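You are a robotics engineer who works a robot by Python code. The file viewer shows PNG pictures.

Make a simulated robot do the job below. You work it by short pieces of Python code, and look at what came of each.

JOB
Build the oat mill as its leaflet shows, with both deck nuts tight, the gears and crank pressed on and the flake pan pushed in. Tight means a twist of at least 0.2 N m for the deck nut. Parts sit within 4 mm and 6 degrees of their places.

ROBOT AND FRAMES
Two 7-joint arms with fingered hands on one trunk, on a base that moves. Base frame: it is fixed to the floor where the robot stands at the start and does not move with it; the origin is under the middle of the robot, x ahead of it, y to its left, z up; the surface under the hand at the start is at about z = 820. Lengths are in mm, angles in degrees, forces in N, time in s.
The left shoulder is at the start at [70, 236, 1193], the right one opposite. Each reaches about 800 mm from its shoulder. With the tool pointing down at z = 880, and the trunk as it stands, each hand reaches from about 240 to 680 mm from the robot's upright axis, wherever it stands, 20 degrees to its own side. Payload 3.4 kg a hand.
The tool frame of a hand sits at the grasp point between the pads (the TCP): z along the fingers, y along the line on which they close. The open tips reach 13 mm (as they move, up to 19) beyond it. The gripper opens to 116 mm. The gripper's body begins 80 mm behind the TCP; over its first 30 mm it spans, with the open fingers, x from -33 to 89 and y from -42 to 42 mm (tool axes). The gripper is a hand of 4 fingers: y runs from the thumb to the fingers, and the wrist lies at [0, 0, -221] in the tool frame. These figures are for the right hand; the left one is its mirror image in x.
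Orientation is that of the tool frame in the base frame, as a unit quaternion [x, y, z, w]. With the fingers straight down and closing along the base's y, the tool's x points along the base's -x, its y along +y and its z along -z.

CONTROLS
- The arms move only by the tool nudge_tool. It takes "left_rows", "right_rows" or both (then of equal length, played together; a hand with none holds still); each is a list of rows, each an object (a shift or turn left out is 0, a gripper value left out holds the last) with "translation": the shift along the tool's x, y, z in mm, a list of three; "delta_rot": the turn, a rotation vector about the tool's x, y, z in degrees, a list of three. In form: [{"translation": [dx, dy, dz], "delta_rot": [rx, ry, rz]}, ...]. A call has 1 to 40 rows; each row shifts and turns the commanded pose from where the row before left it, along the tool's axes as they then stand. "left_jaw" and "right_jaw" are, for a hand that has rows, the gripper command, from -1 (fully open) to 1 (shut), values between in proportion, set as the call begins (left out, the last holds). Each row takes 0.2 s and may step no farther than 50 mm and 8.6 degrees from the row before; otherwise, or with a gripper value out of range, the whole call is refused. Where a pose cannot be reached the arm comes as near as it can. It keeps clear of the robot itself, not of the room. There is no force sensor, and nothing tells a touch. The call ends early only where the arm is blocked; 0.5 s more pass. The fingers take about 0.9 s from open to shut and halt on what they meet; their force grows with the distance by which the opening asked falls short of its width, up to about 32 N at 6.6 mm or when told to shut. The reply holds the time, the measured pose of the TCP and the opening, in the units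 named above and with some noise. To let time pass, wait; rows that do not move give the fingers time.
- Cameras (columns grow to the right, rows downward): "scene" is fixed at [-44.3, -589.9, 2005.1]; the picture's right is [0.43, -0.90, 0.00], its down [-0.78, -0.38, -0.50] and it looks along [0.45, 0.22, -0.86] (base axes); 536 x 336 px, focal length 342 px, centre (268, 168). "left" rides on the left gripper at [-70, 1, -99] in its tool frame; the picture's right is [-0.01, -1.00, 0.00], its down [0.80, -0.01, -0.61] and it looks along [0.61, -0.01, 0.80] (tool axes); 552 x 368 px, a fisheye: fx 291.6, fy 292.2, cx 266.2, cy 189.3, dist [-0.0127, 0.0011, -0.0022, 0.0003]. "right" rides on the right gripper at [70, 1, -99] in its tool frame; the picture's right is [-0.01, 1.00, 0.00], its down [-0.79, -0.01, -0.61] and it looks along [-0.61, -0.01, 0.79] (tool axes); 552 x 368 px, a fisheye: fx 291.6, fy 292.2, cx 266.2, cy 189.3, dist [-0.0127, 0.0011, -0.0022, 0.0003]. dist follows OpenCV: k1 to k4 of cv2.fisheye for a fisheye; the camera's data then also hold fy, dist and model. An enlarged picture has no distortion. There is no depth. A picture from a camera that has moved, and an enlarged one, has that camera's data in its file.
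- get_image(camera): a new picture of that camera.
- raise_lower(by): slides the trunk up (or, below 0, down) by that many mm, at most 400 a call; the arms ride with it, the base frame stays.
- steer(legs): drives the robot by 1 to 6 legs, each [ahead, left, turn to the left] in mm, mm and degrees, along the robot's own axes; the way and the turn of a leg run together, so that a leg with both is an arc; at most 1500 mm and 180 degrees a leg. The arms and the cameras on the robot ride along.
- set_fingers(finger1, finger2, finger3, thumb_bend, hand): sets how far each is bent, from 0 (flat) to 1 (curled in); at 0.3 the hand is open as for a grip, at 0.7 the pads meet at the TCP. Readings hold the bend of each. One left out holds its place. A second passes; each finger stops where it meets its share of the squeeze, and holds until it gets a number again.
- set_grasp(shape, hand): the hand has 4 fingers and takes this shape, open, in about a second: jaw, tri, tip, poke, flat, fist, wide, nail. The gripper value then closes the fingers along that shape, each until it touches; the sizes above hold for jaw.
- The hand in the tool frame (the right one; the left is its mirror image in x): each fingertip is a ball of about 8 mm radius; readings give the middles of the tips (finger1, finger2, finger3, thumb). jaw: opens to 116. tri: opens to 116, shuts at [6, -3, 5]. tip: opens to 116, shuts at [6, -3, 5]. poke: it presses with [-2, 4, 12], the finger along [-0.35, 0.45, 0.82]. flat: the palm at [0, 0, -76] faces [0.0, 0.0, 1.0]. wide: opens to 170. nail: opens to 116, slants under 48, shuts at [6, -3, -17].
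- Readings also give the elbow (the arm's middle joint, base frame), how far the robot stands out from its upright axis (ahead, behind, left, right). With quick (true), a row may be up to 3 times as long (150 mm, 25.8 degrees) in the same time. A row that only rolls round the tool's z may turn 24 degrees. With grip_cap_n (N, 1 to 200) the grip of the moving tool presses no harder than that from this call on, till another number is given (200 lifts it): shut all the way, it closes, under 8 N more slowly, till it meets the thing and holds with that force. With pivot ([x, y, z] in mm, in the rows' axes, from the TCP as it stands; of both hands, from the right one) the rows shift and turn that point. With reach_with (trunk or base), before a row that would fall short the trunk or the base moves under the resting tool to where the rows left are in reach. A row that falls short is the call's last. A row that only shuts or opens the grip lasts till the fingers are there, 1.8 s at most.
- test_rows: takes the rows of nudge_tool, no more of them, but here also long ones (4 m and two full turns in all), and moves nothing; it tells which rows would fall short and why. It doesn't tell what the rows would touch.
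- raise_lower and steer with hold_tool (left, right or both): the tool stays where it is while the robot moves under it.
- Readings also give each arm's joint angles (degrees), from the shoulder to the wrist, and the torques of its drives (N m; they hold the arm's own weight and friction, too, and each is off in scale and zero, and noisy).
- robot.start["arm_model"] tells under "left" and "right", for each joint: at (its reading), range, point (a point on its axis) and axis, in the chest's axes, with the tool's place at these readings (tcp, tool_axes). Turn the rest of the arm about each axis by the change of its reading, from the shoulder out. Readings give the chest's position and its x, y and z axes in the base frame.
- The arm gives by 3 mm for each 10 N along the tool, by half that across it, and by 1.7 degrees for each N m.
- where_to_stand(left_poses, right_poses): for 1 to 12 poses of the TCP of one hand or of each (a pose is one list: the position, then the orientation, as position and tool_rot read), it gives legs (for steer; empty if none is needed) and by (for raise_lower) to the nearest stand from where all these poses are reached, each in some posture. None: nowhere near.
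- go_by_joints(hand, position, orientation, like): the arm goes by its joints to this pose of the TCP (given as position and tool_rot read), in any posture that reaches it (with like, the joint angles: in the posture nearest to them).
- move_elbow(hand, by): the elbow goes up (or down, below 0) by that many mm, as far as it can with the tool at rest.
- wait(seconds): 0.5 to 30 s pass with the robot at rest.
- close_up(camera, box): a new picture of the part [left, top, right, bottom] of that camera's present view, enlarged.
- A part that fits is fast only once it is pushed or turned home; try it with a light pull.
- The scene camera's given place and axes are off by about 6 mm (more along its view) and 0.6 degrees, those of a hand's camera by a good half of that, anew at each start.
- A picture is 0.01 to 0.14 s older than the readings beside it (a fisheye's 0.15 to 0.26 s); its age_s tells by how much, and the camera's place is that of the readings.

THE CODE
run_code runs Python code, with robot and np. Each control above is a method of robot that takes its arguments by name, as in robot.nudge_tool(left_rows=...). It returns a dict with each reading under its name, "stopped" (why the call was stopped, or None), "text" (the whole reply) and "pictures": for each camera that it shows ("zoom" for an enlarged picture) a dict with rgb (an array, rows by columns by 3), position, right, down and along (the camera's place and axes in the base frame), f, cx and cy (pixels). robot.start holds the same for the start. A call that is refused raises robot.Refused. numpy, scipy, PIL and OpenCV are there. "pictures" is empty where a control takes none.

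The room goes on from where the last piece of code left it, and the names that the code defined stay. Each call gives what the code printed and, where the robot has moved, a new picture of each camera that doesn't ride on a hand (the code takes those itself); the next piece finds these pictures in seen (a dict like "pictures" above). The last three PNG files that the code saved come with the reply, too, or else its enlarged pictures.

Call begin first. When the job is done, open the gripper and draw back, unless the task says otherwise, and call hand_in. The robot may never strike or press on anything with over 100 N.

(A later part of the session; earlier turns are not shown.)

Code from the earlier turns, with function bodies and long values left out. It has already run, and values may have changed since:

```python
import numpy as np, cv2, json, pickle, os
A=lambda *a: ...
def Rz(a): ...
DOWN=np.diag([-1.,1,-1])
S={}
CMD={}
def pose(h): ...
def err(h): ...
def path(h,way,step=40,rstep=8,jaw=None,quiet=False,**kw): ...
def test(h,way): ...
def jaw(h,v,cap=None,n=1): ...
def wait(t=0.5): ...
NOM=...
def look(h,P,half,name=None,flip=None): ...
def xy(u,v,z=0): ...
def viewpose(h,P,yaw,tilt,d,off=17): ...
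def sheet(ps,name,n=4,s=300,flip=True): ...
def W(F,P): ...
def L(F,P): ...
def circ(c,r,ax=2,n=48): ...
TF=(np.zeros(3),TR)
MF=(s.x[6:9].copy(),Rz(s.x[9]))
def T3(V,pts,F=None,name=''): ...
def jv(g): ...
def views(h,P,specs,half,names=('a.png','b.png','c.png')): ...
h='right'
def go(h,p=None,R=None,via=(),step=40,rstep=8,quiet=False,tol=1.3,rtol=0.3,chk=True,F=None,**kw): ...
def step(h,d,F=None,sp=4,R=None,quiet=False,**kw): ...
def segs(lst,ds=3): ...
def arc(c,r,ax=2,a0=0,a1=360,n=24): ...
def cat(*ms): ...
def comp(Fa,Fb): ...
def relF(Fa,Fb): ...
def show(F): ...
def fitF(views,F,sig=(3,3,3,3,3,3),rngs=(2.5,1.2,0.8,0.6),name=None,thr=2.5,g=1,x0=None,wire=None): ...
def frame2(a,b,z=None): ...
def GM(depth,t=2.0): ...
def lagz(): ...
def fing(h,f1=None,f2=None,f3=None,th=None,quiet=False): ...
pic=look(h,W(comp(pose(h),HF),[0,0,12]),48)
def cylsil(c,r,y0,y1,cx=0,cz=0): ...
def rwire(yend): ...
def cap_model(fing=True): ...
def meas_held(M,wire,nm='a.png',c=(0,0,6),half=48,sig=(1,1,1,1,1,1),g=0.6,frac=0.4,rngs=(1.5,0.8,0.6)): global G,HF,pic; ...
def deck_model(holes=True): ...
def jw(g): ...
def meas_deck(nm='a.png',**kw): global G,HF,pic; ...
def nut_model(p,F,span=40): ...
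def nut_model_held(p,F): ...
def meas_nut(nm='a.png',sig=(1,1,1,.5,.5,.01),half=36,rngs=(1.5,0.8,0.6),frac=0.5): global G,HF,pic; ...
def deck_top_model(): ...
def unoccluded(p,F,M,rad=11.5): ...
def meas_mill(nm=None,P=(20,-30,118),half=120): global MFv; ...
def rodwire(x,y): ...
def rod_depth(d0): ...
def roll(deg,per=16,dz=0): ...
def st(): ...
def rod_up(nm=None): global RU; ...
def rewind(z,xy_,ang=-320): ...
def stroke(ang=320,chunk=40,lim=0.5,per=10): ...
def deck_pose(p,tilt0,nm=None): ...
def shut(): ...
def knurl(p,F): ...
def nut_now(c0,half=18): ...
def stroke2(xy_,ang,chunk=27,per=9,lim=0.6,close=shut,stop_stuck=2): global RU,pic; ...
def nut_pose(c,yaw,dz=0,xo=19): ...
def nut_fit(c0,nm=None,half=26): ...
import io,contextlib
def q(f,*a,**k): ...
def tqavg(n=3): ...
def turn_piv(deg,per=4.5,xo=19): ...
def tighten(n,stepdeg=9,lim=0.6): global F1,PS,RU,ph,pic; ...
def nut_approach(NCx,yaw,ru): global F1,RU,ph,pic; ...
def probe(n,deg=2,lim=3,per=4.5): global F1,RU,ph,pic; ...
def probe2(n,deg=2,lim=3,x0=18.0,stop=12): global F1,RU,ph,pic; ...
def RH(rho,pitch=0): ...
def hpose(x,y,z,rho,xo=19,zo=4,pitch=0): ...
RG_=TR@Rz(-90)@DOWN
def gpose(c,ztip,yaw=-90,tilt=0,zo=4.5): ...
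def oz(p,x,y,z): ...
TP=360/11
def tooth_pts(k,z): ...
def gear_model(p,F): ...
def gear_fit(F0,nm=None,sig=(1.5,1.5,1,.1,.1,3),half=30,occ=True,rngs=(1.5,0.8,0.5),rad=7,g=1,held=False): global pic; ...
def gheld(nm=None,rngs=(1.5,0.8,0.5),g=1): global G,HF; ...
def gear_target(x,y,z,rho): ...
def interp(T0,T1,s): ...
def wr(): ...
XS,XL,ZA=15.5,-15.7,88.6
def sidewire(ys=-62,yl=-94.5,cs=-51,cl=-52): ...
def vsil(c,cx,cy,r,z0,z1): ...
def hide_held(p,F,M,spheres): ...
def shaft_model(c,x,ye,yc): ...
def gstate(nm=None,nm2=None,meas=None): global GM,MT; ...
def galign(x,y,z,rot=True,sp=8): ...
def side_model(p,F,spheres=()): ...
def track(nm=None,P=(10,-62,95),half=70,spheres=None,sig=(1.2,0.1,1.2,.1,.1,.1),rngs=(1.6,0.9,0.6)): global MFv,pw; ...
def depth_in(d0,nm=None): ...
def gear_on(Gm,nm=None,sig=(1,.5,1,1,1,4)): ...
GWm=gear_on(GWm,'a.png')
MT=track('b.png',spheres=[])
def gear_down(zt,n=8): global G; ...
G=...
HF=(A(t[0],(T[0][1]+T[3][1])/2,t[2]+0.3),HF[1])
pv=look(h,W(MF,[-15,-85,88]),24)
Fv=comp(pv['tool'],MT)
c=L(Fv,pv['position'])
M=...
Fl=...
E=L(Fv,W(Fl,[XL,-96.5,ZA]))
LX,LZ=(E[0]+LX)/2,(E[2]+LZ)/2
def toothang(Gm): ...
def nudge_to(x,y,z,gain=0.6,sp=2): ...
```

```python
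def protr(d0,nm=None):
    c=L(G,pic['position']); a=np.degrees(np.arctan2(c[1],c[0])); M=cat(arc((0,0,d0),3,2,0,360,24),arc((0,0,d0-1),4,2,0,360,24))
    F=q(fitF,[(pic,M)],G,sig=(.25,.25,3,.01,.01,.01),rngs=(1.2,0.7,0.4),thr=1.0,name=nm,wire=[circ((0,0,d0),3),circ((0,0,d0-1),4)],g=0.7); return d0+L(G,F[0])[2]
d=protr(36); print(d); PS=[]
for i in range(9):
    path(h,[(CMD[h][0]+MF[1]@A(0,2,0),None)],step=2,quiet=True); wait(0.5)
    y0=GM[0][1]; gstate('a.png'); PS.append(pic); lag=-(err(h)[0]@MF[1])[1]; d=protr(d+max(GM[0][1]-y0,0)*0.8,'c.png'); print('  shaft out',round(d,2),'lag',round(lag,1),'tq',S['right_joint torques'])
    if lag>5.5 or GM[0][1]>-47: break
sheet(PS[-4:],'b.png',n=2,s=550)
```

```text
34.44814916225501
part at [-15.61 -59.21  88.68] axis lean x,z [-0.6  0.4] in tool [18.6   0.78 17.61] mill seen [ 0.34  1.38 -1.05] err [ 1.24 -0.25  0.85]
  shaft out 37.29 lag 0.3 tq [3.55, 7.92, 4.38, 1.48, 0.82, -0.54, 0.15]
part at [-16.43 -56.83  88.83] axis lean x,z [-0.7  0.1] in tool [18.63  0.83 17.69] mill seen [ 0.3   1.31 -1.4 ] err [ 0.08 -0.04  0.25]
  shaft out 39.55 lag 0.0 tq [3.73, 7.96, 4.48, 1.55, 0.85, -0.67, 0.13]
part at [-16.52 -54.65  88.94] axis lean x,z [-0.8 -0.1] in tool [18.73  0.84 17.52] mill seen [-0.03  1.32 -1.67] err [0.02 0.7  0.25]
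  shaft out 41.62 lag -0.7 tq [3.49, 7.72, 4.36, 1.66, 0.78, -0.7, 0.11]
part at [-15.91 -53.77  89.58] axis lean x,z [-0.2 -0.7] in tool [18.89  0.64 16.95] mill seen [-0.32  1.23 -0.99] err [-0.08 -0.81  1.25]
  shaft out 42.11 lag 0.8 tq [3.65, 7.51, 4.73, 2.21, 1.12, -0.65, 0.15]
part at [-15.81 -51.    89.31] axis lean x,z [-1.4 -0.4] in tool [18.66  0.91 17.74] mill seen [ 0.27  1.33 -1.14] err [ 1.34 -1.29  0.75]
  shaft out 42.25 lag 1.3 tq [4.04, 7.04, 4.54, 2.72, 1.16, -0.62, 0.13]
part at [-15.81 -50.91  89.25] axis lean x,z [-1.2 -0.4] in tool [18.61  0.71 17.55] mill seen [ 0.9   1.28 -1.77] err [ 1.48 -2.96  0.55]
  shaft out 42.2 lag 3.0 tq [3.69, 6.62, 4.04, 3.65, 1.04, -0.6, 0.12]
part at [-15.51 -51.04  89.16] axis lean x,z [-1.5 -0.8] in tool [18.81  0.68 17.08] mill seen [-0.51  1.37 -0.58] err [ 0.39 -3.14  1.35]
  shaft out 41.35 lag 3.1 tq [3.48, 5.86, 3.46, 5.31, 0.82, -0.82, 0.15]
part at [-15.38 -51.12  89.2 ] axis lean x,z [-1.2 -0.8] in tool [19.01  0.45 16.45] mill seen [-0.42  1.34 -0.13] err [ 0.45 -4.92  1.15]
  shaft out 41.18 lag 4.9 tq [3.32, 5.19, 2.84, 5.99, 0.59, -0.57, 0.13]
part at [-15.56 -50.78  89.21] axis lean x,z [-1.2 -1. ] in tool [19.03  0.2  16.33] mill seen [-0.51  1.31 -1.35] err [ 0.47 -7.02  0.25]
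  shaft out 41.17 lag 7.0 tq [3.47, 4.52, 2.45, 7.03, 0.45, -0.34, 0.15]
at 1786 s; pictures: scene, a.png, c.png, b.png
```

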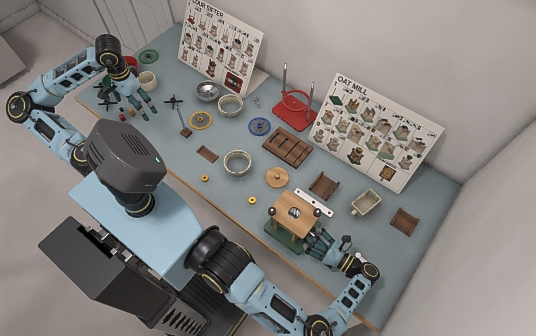

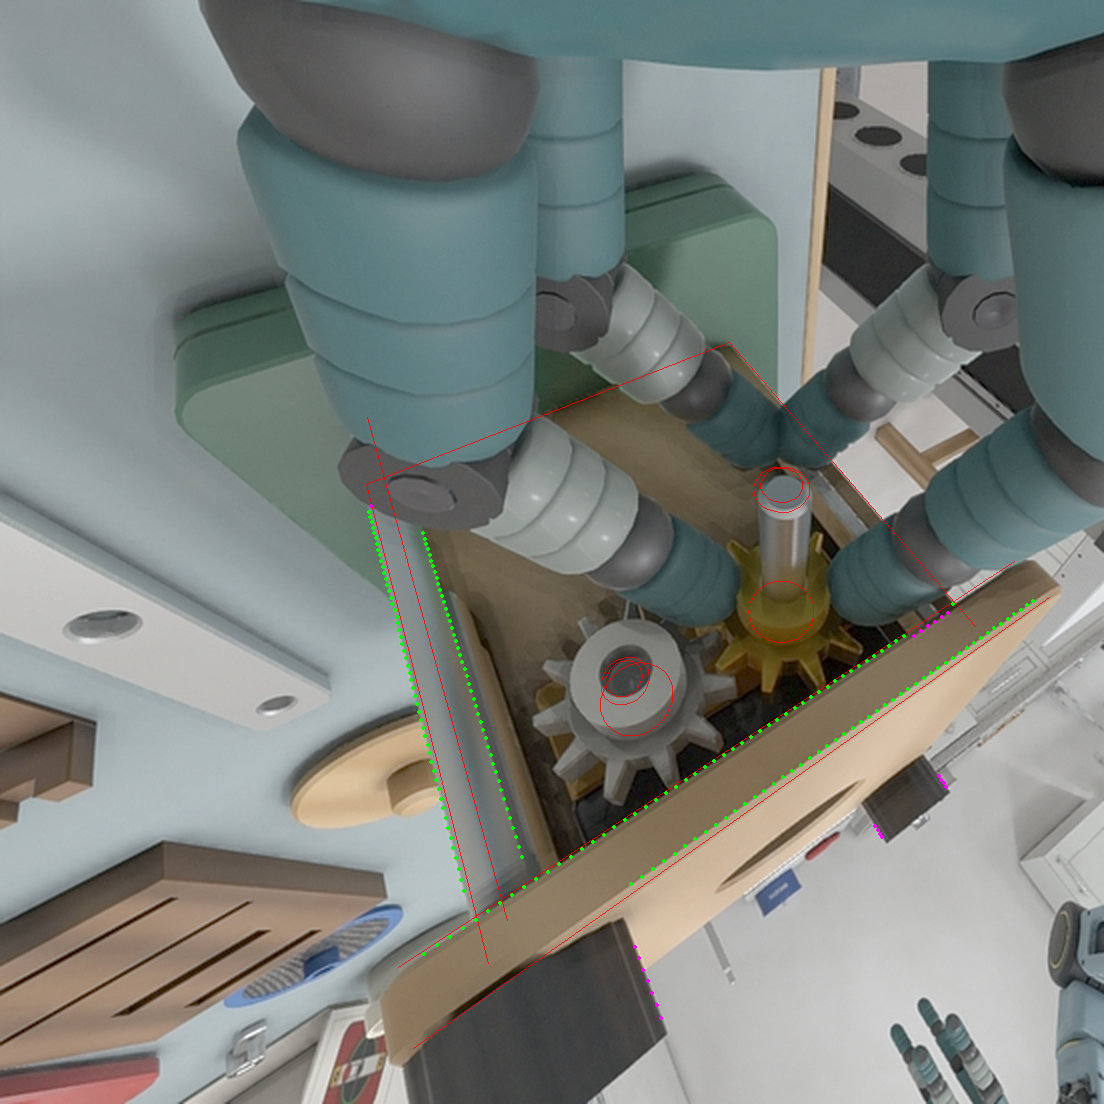

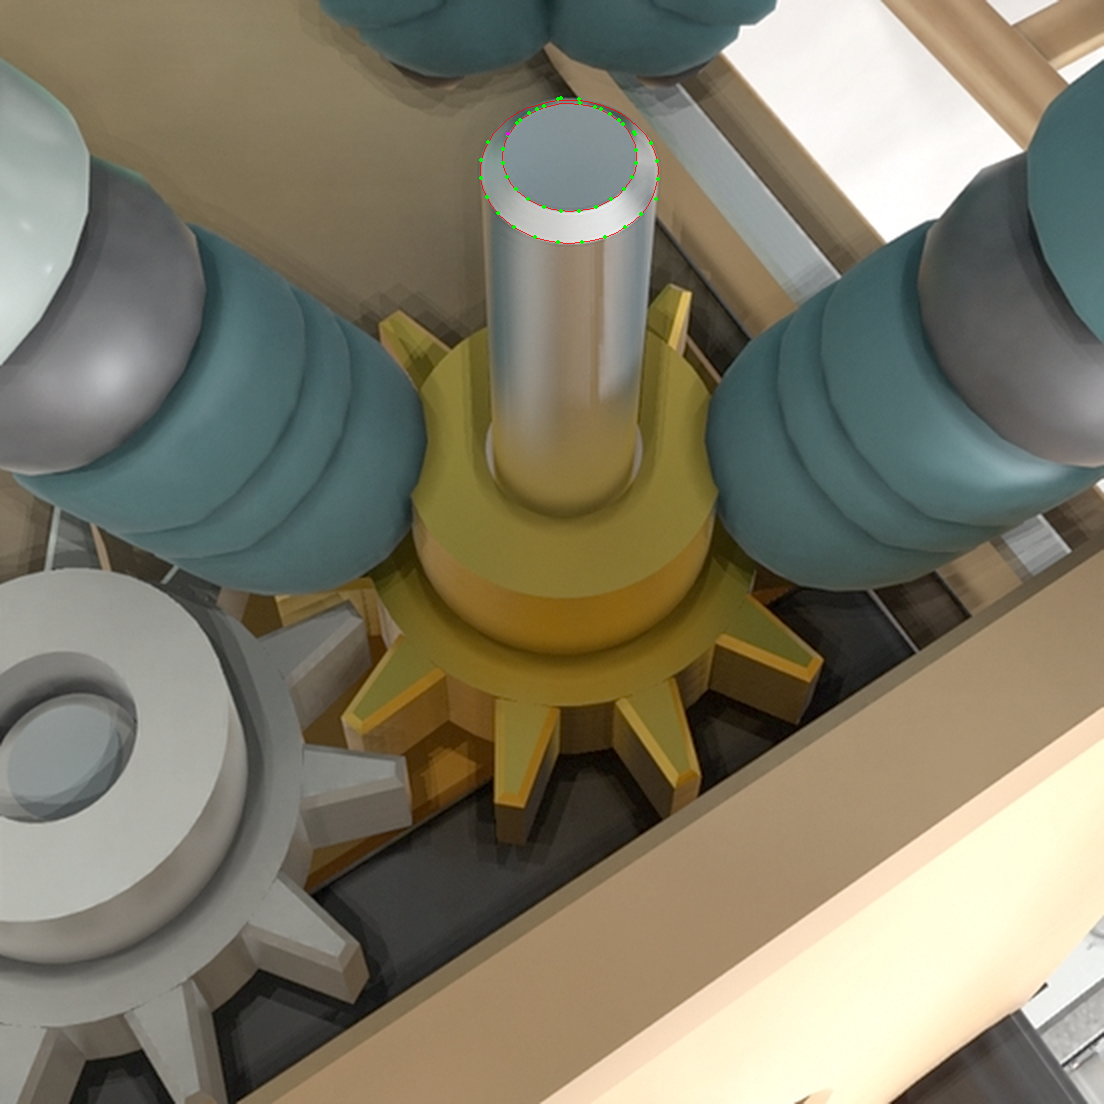

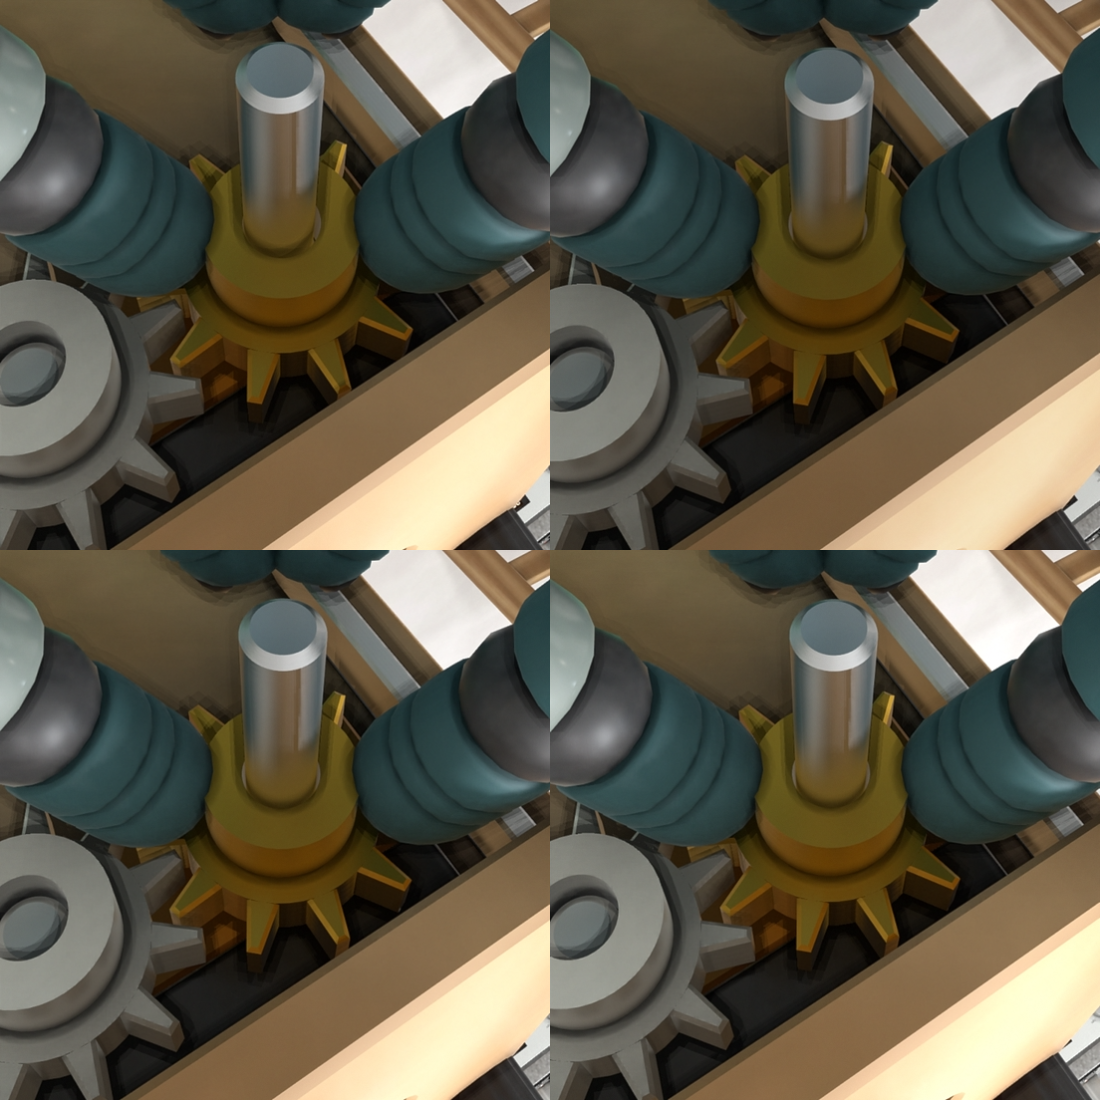

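```python
path(h,[(CMD[h][0]+MF[1]@A(0,-7,0),None)],step=2,quiet=True); wait(0.5); gstate(); PS=[pic]; d=protr(d); print(d)
for i in range(5):
    path(h,[(CMD[h][0]+MF[1]@A(0,-1.7,0),None)],step=2,quiet=True); wait(0.5)
    gstate(); PS.append(pic); lag=-(err(h)[0]@MF[1])[1]; d=protr(d); print('  shaft out',round(d,2),'lag',round(lag,1),'tq',S['right_joint torques'])
    if lag<-2.2 or HF[0][2]>18.7 or GM[0][1]<-57.5: break
sheet(PS[-4:],'b.png',n=2,s=550)
```

```text
part at [-15.79 -50.69  89.1 ] axis lean x,z [-1.2 -0.7] in tool [18.84  0.34 16.74] mill seen [-0.36  1.39 -1.27] err [ 0.31 -0.26  0.45]
41.38642384029823
part at [-15.38 -50.81  88.91] axis lean x,z [-0.9 -0.5] in tool [18.8   0.55 16.82] mill seen [-0.03  1.32 -1.31] err [ 1.55  0.88 -0.55]
  shaft out 41.49 lag -0.9 tq [4.09, 7.71, 4.68, 1.8, 1.09, -0.73, 0.12]
part at [-15.81 -52.32  88.7 ] axis lean x,z [-1.6 -0.6] in tool [18.88  0.7  17.27] mill seen [ 0.39  1.36 -1.14] err [1.64 1.68 0.35]
  shaft out 41.54 lag -1.7 tq [2.55, 7.78, 3.88, 0.93, 0.24, -0.73, 0.13]
part at [-15.97 -54.53  88.87] axis lean x,z [-1.9 -0.6] in tool [19.05  0.96 17.21] mill seen [ 0.24  1.25 -1.54] err [0.32 0.86 0.25]
  shaft out 41.35 lag -0.9 tq [3.18, 8.11, 4.3, 1.14, 0.74, -0.97, 0.1]
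part at [-16.03 -54.59  88.85] axis lean x,z [-1.6 -0.8] in tool [19.08  0.85 17.2 ] mill seen [ 0.24  1.26 -1.55] err [0.34 2.47 0.15]
  shaft out 41.36 lag -2.5 tq [2.65, 7.81, 3.99, 0.54, 0.27, -0.93, 0.13]
at 1792 s; pictures: scene, b.png
```

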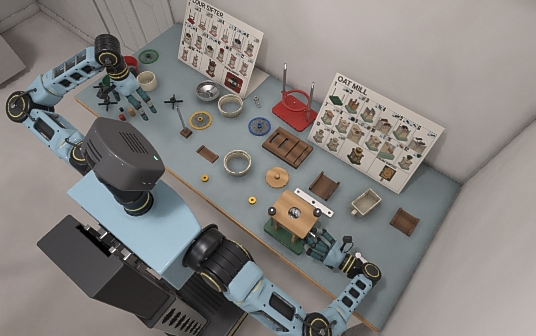

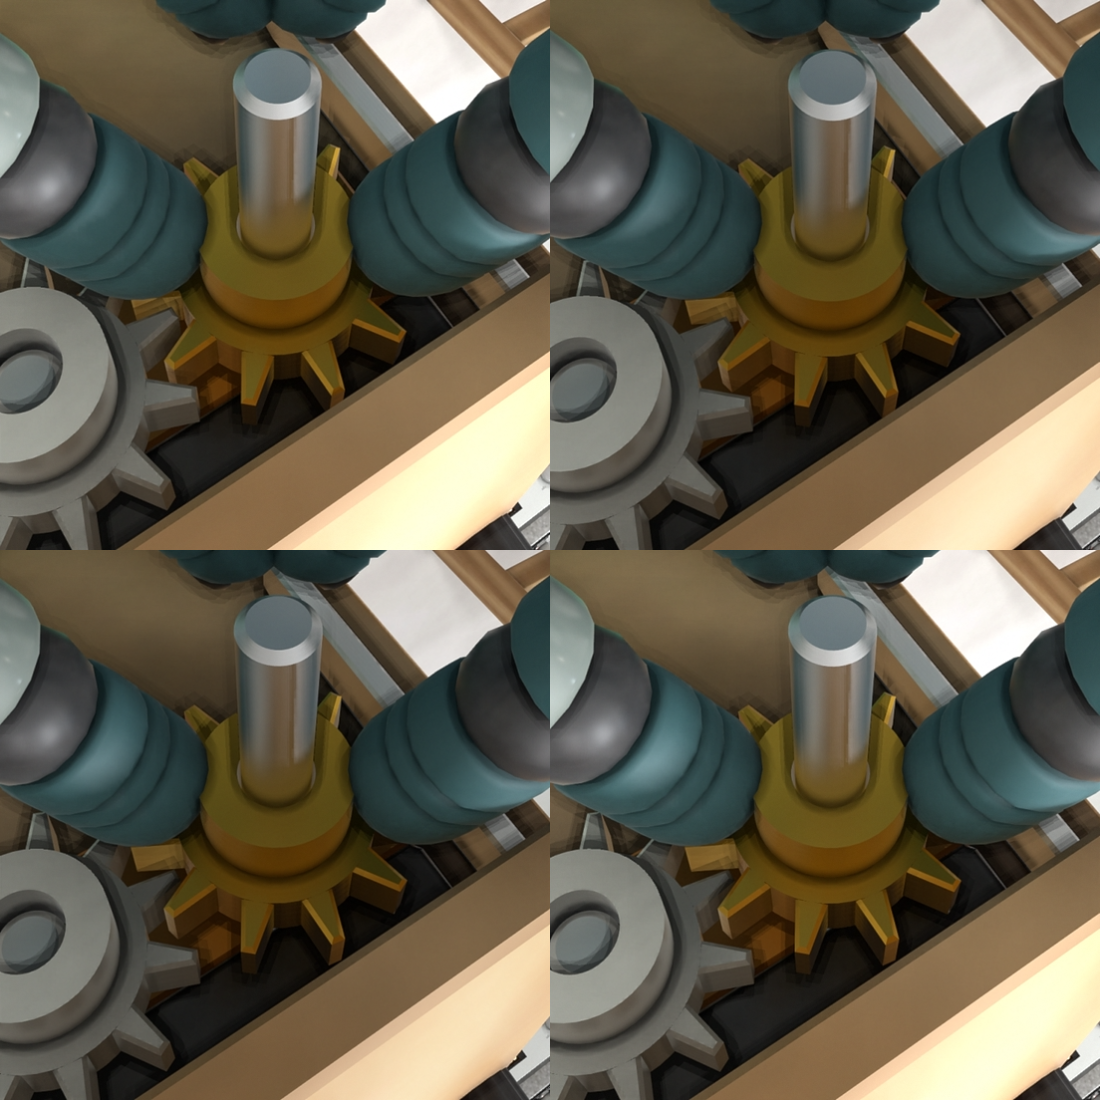

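```python
path(h,[(CMD[h][0]+MF[1]@A(0,4.2,0),None)],step=2,quiet=True); wait(0.5); gstate()
b=S['right_bend']; print(b)
fing(h,f1=b[0]-0.022,th=b[3]-0.025)
gstate('a.png'); GBm=GM
step(h,A(0,-53,0),MF,8); wr()
step(h,A(5,0,-8),MF,10)
GWm=gear_on(GWm); GBm=gear_on(GBm)
pv=look(h,W(MF,[0,-60,88]),42,'b.png')
step(h,A(10,0,35),MF,15)
T0=CMD[h]; TD=(xy(490,-545,965),RG_)
for s in (0.5,1.0): go(h,*interp(T0,TD,s),rstep=6,quiet=True); wr()
jaw(h,-1,cap=200)
for spec in [(0,45,200),(10,55,200),(-10,55,190),(0,60,190),(20,50,200)]:
    pp,R=viewpose(h,W(MF,[-5,-52,88]),*spec); print(spec,L(MF,pp),L(MF,pp+R@NOM[h][0]),str(test(h,[(pp+A(0,0,40),R),(pp,R)]))[:160])
```

```text
part at [-15.92 -51.49  88.57] axis lean x,z [-1.8 -0.6] in tool [18.96  0.79 17.61] mill seen [-1.55  1.33 -0.5 ] err [-2.52  0.23  0.65]
[0.65, 0.71, 0.72, 0.64]
right bend [0.63, 0.71, 0.72, 0.61] tips [[19.1, 19.7, 5.3], [-19.2, 6.9, 4.3], [-18.8, -5.2, 4.8], [18.7, -20.1, 5.5]] gap 24.0
part at [-15.94 -51.31  88.41] axis lean x,z [-1.3 -0.3] in tool [18.77  0.48 17.8 ] mill seen [-1.7   1.32 -0.34] err [-2.3   0.17  0.65]
right at [ -28.31 -120.13   71.91] err [-1.14  1.86  0.55] rot [-0.05  0.27 -0.07] gap 26.1
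wrist [ 446.29 -741.26  921.83] elbow [ 201.4  -627.64 1063.8 ] chest 1204.1
right at [ -22.4  -120.55   63.91] err [-0.24  1.44  0.55] rot [-0.05  0.27 -0.07] gap 26.1
fit [-0.28  0.64 -2.13  0.09  0.72  6.11] sd [0.05 0.08 0.34 0.25 0.27 0.11] inl 170 / 173
gear at [ 14.92 -50.08  88.56] lean [-0.3 -0.5] tooth angle from +x toward +z 22.2
fit [-0.62  0.35 -0.49  0.21  0.67 -0.11] sd [0.08 0.11 0.35 0.28 0.29 0.15] inl 145 / 168
gear at [-16.09 -51.35  88.42] lean [-0.9 -0.6] tooth angle from +x toward +z 15.6
right at [ -11.12 -121.81   99.91] err [1.04 0.18 1.55] rot [0.05 0.35 0.07] gap 26.1
wrist [ 500.33 -688.15 1111.82] elbow [ 202.04 -662.88 1171.2 ] chest 1204.1
wrist [ 489.72 -544.94 1186.4 ] elbow [ 205.3  -658.51 1187.1 ] chest 1208.0
right gap 115.3 tips [[18.8, 66.0, 5.3], [-18.6, 66.2, 5.4], [-19.5, -65.1, 4.6], [19.2, -66.0, 4.6]]
(0, 45, 200) [-67.73 -51.25 149.88] [-187.23  -49.45  170.39] right hand would fall short: row 5, 6, 7, 8, 9, 10, 11, 12, 13 (row 5: joint 4 at its end (1 is at the shoulder); short by 5.0 mm and 3.0 degrees; the last pose
(10, 55, 200) [-76.57 -63.79 138.04] [-196.27  -83.06  137.49] right hand would fall short: row 5, 6, 7, 8, 9, 10, 11, 12, 13, 14 (row 5: joint 4 at its end (1 is at the shoulder); short by 8.0 mm and 6.0 degrees; the last 
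(-10, 55, 190) [-66.76 -40.42 135.57] [-185.85  -17.58  135.01] right hand would fall short: row 5, 6, 7, 8, 9, 10, 11, 12, 13 (row 5: joint 4 at its end (1 is at the shoulder); short by 10.0 mm and 6.0 degrees; the last pos
(0, 60, 190) [-71.74 -51.29 129.91] [-192.47  -49.48  118.79] right hand would fall short: row 5, 6, 7, 8, 9, 10, 11, 12, 13, 14 (row 5: joint 4 at its end (1 is at the shoulder); short by 9.0 mm and 7.0 degrees; the last 
(20, 50, 200) [-69.06 -74.48 144.18] [-183.22 -114.11  154.19] right hand would fall short: row 6, 7, 8, 9, 10, 11, 12, 13, 14, 15 (row 6: joint 4 at its end (1 is at the shoulder); short by 9.0 mm and 7.0 degrees; the last
at 1810 s; pictures: scene, a.png, b.png
```

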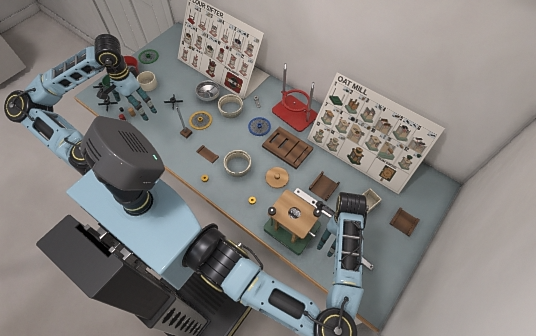

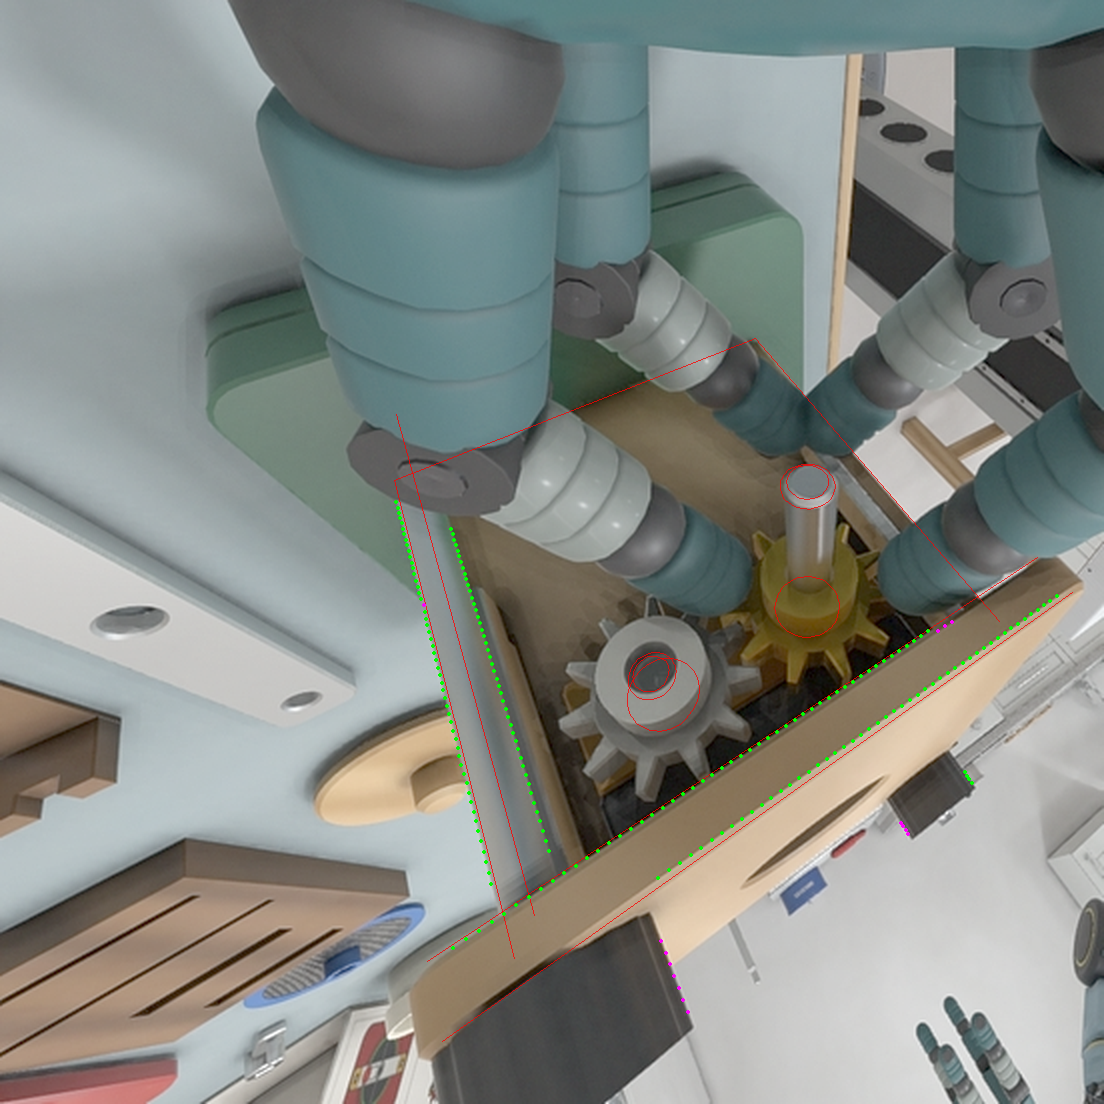

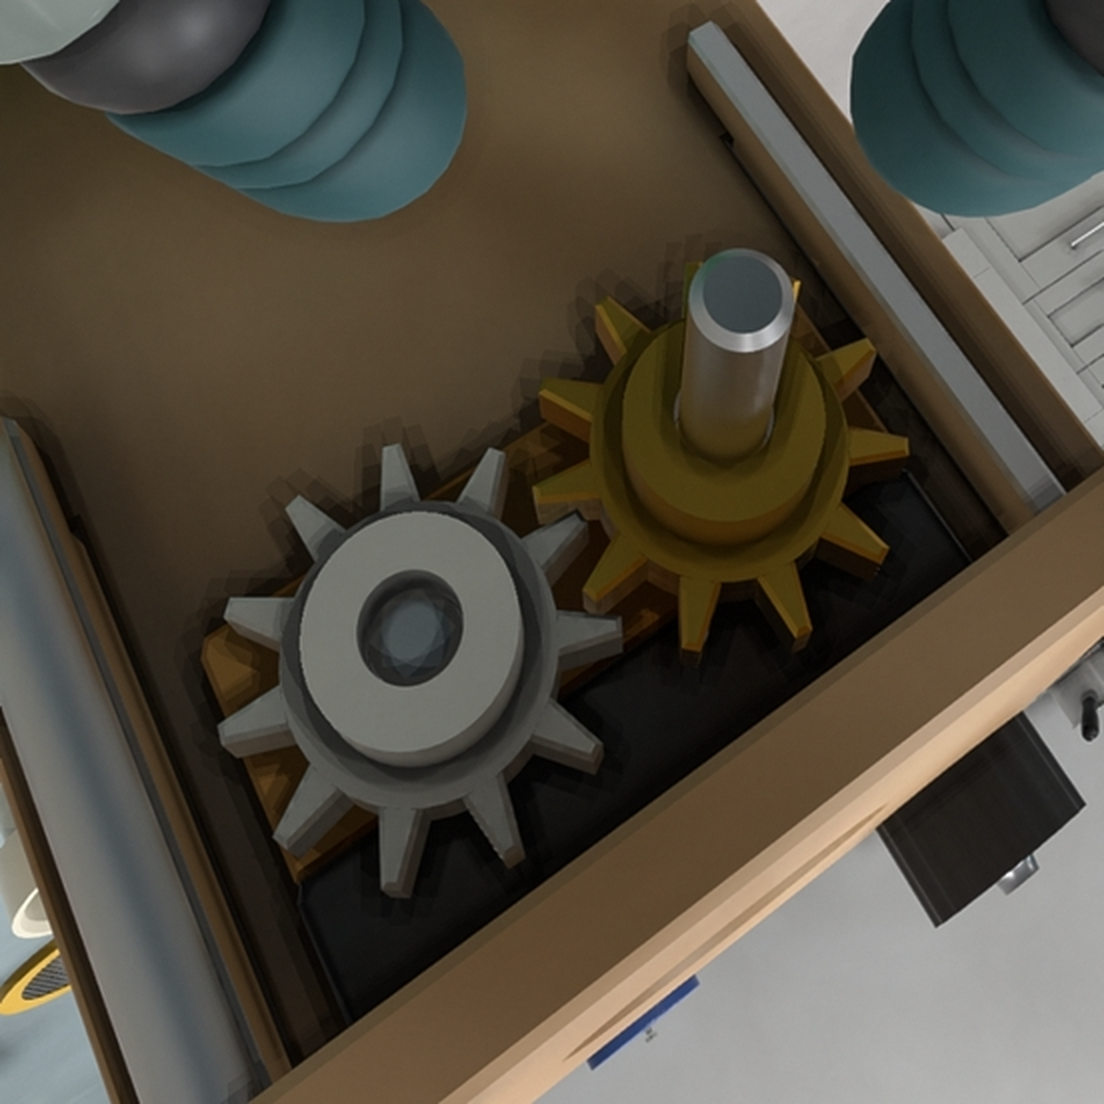

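```python
CK=xy(520,-665,832)
V=views(h,CK,[(-90,0,175),(-30,20,185),(-60,30,185)],52)
```

```text
right at [ 521.17 -671.82  896.5 ] err [ 1.    1.39 -0.23] rot [ 0.    0.   -0.02] gap 115.8 q [ 12  77 -16  88  77 -86   2] elb [ 215. -655. 1143.]
right at [ 501.28 -653.76  904.6 ] err [-0.71  0.57  1.38] rot [-0.01  0.27  0.09] gap 115.8 q [  3 112 -35 115  77 -40 -30] elb [ 194. -651. 1292.]
right at [ 503.95 -636.02  899.2 ] err [0.24 0.3  0.7 ] rot [ 0.24 -0.14 -0.1 ] gap 115.8 q [ -1  96 -25 121  49 -70  15] elb [ 201. -663. 1223.]
at 1821 s; pictures: scene, a.png, b.png, c.png
```

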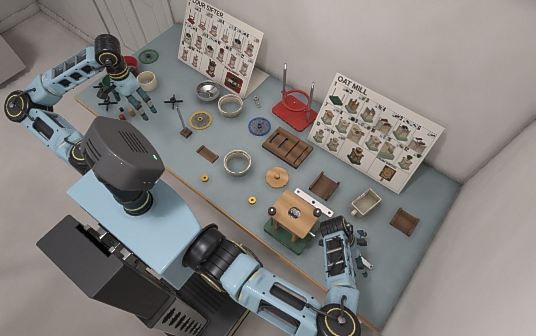

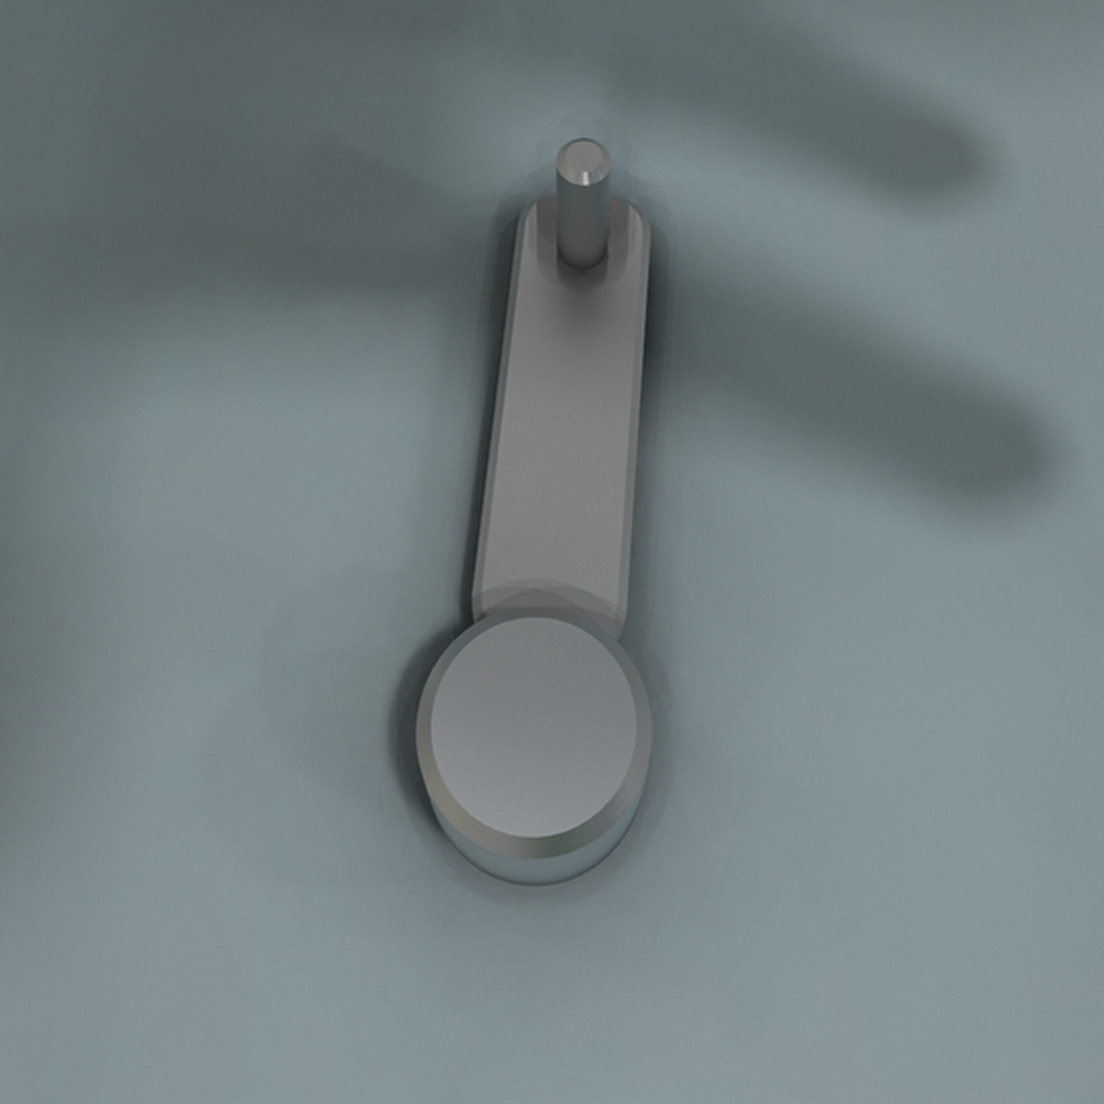

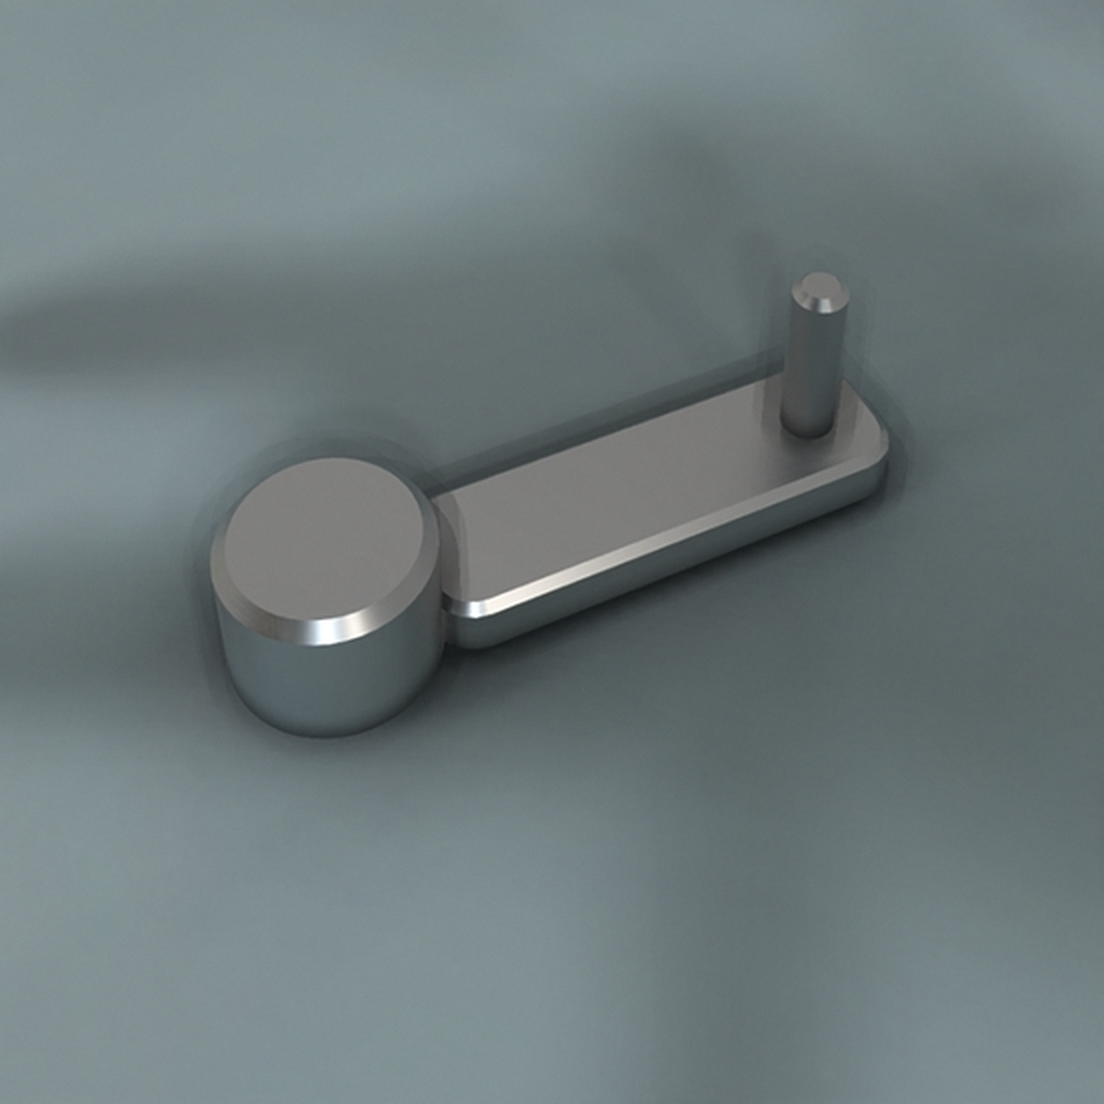

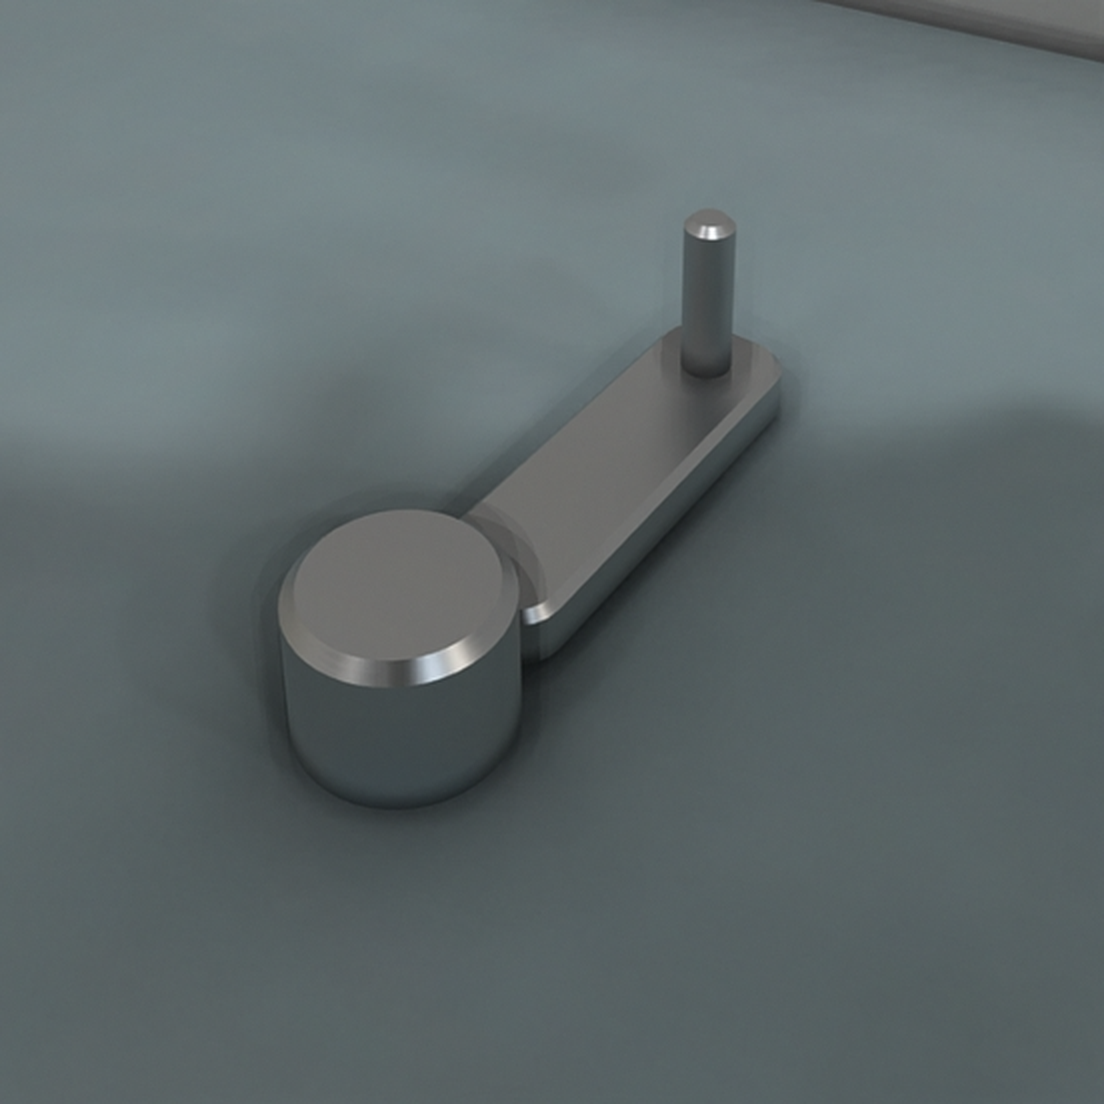

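```python
Hc=T3(V,{0:(534,726),1:(324,537),2:(398,584)},name='hub top')
Pt=T3(V,{0:(583,156),1:(820,285),2:(710,217)},name='pin top')
Pb=T3(V,{0:(583,246),1:(808,418),2:(706,362)},name='pin base')
CF=frame2(Pt,Hc,820.5); CF=(A(Hc[0],Hc[1],820.5),CF[1]); print(show(relF(TF,CF)),L(CF,Pt),L(CF,Pb))
for i,pts,z in [(0,[(431,725),(637,725)],Hc[2]),(0,[(416,735),(653,735)],Hc[2]-1.5),(0,[(557,163),(610,163)],Pt[2]-1),(0,[(487,560),(622,560),(519,260),(640,260)],Pb[2]),(0,[(478,560),(631,560)],Pb[2]-1),(1,[(600,558),(800,482),(600,437),(870,410)],Pb[2])]:
    print([L(CF,oz(V[i],x,y,z)).round(1) for x,y in pts])
```

```text
hub top [ 522.75 -640.44  835.48] res [0.25 0.33 0.24]
pin top [ 517.37 -695.35  846.8 ] res [0.21 0.24 0.22]
pin base [ 517.24 -695.51  826.76] res [0.25 0.33 0.3 ]
[ 522.75 -640.44  820.5 ] [ 0.    0.   84.41] [-55.18   0.    26.3 ] [-55.35   0.12   6.26]
[array([ 1. , -9.4, 15. ]), array([-0.7,  9.6, 15. ])]
[array([  1.6, -10.8,  13.5]), array([-0.3, 11.2, 13.5])]
[array([-54.4,  -2.8,  25.3]), array([-54.9,   3. ,  25.3])]
[array([-17.4,  -6.7,   6.3]), array([-18.6,   7.3,   6.3]), array([-52.5,  -7.1,   6.3]), array([-53.8,   7. ,   6.3])]
[array([-17.6,  -7.7,   5.3]), array([-19. ,   8.2,   5.3])]
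[array([-26.5,   7.4,   6.3]), array([-50.1,   7.6,   6.3]), array([-33.4,  -6.9,   6.3]), array([-62.5,   2.2,   6.3])]
at 1821 s; pictures: none, as the robot has not moved
```

```python
PX=-55.2
CRANK=[circ((0,0,15),9.5),circ((0,0,13.5),11),circ((0,0,0),11),circ((PX,0,26),2),circ((PX,0,25),3),circ((PX,0,6),3),np.array([[-10,8,5],[-63,8,5],[-63,-8,5],[-10,-8,5.]])]
def crank_model(p,F):
    c=L(F,p['position']); a=np.degrees(np.arctan2(c[1],c[0])); ap=np.degrees(np.arctan2(c[1],c[0]-PX))
    s=[((-26,8*k,5),(-57,8*k,5)) for k in(1,-1)]+vsil(c,PX,0,3,9,24)
    return cat(arc((0,0,15),9.5,2,0,360,40),arc((0,0,13.5),11,2,a-80,a+80,20),arc((0,0,0.2),11,2,a-60,a+60,20),segs(s,ds=1.5),arc((PX,0,25),3,2,ap-80,ap+80,8),arc((PX,0,26),2,2,0,360,10))
def crank_fit(F0,nm=None,sig=(1.5,1.5,1,.1,.1,2),rngs=(1.5,0.8,0.5),g=0.8,held=False,rad=8,half=45):
    global pic
    pic=p=look(h,W(F0,[-22,0,10]),half)
    if held: F0=comp(p['tool'],HF)
    return fitF([(p,unoccluded(p,F0,crank_model(p,F0),rad=rad))],F0,sig=sig,rngs=rngs,name=nm,wire=CRANK,thr=1.5,g=g)
jaw(h,jv(34))
def cpose(F,ztip): R=Rz(np.degrees(np.arctan2(F[1][1,0],F[1][0,0])))@Rz(180)@DOWN; return (A(F[0][0],F[0][1],820.5+ztip)-R@A(19,0,4.5),R)
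go(h,*cpose(CF,70))
go(h,*cpose(CF,32),step=15)
G=crank_fit(CF,'a.png'); print(show(relF(TF,G)),L(pic['tool'],G[0]))
```

```text
right gap 34.3 tips [[19.3, 24.7, 5.0], [-19.2, 25.1, 4.5], [-18.4, -24.1, 4.4], [18.7, -24.8, 5.1]]
right at [ 521.02 -659.59  894.  ] err [ 0.12 -0.24 -1.  ] rot [-0.09 -0.07  0.03] gap 33.9 q [ 10  76 -14  90  76 -87  10] elb [ 214. -651. 1137.]
right at [ 521.88 -661.24  858.8 ] err [ 0.98 -1.9   1.8 ] rot [-0.09 -0.07  0.03] gap 33.9 q [ 10  72 -16  87  72 -84   8] elb [ 217. -648. 1121.]
fit [-0.5   0.47  0.68 -0.   -0.09 -0.07] sd [0.09 0.05 0.18 0.09 0.09 0.07] inl 154 / 162
[ 522.24 -640.89  821.18] [ 0.06 -0.07 84.34] [19.83 -1.48 37.32]
at 1832 s; pictures: scene, a.png
```

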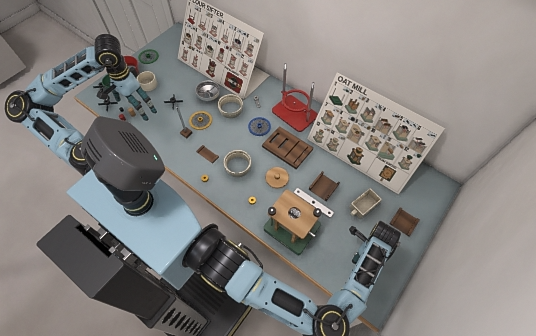

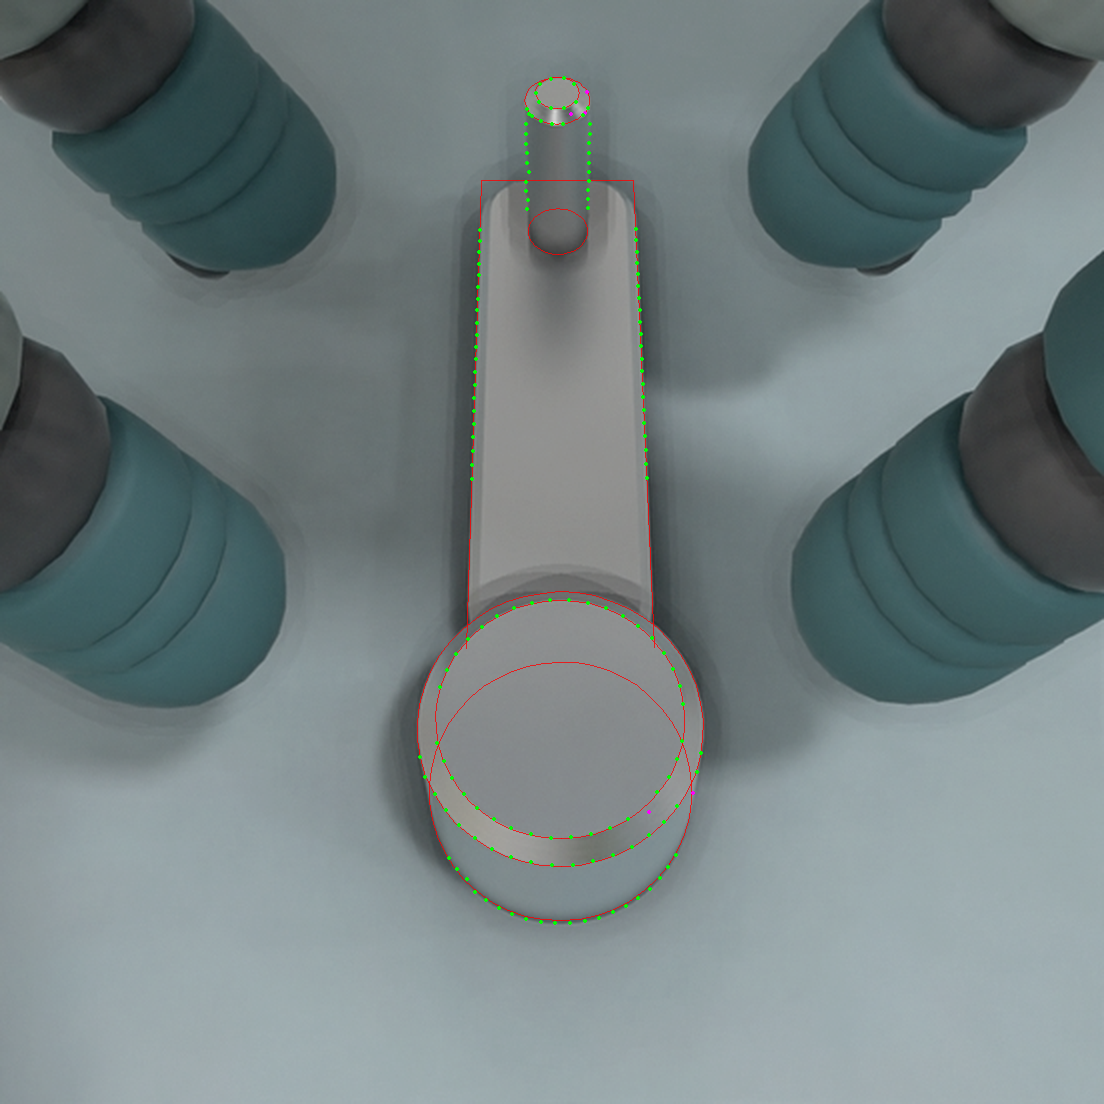

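```python
def servo_down(fit,xt,yt,zt,n=9,mx=9):
    global G
    for i in range(n):
        G=q(fit,G,'a.png'); t=L(pic['tool'],G[0]); print('in tool',t,'err',err(h)[0])
        if t[2]<zt+0.5 or lagz()>3.8: break
        e=t-A(xt,yt,zt); e[2]=np.clip(e[2]*0.8,1.2,mx); e[:2]*=0.7
        path(h,[(CMD[h][0]+pic['tool'][1]@e,None)],step=4,quiet=True)
servo_down(crank_fit,19,0,14.0)
jaw(h,jv(16),cap=200); wait(1); print(S['right_fingertips'])
HF=relF(pic['tool'],G)
def cheld(nm=None,rngs=(1.5,0.8,0.5),g=0.8):
    global G,HF
    b=io.StringIO()
    with contextlib.redirect_stdout(b): G=crank_fit(comp(pose(h),HF),nm,sig=(1.5,1.5,1,2,4,3),rngs=rngs,held=True,g=g)
    HF=relF(pic['tool'],G); ax=-HF[1][:,2]; T=S['right_fingertips']
    print('held',HF[0],'axis tilt x,y',np.degrees(np.arcsin(ax[:2])).round(1),'phase',round(np.degrees(np.arctan2(HF[1][1,0],HF[1][0,0])),1),'tips',T,b.getvalue().split('inl')[-1].strip(),'t',S['clock'])
cheld('b.png')
```

```text
in tool [19.88 -1.47 37.21] err [ 0.57 -2.06  1.8 ]
in tool [19.24 -1.37 30.17] err [ 0.25 -1.16  3.3 ]
in tool [19.32  0.17 22.53] err [-0.11 -1.02  3.  ]
in tool [18.53 -0.06 14.57] err [ 1.09 -1.99  2.32]
in tool [18.96 -0.39 12.85] err [ 1.13 -1.69  3.42]
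right gap 19.1 tips [[19.2, 17.1, 4.1], [-18.1, 10.9, 2.3], [-19.0, -11.7, 2.3], [18.9, -15.1, 3.4]]
[[19.0, 15.5, 4.4], [-19.1, 8.4, 0.9], [-18.7, -8.4, 0.9], [18.3, -15.7, 4.1]]
held [20.21  0.01 11.83] axis tilt x,y [ 1.9 -0.2] phase 0.3 tips [[19.0, 15.5, 4.4], [-19.1, 8.4, 0.9], [-18.7, -8.4, 0.9], [18.3, -15.7, 4.1]] 104 / 111 t 1837.1
at 1837 s; pictures: scene, a.png, b.png
```

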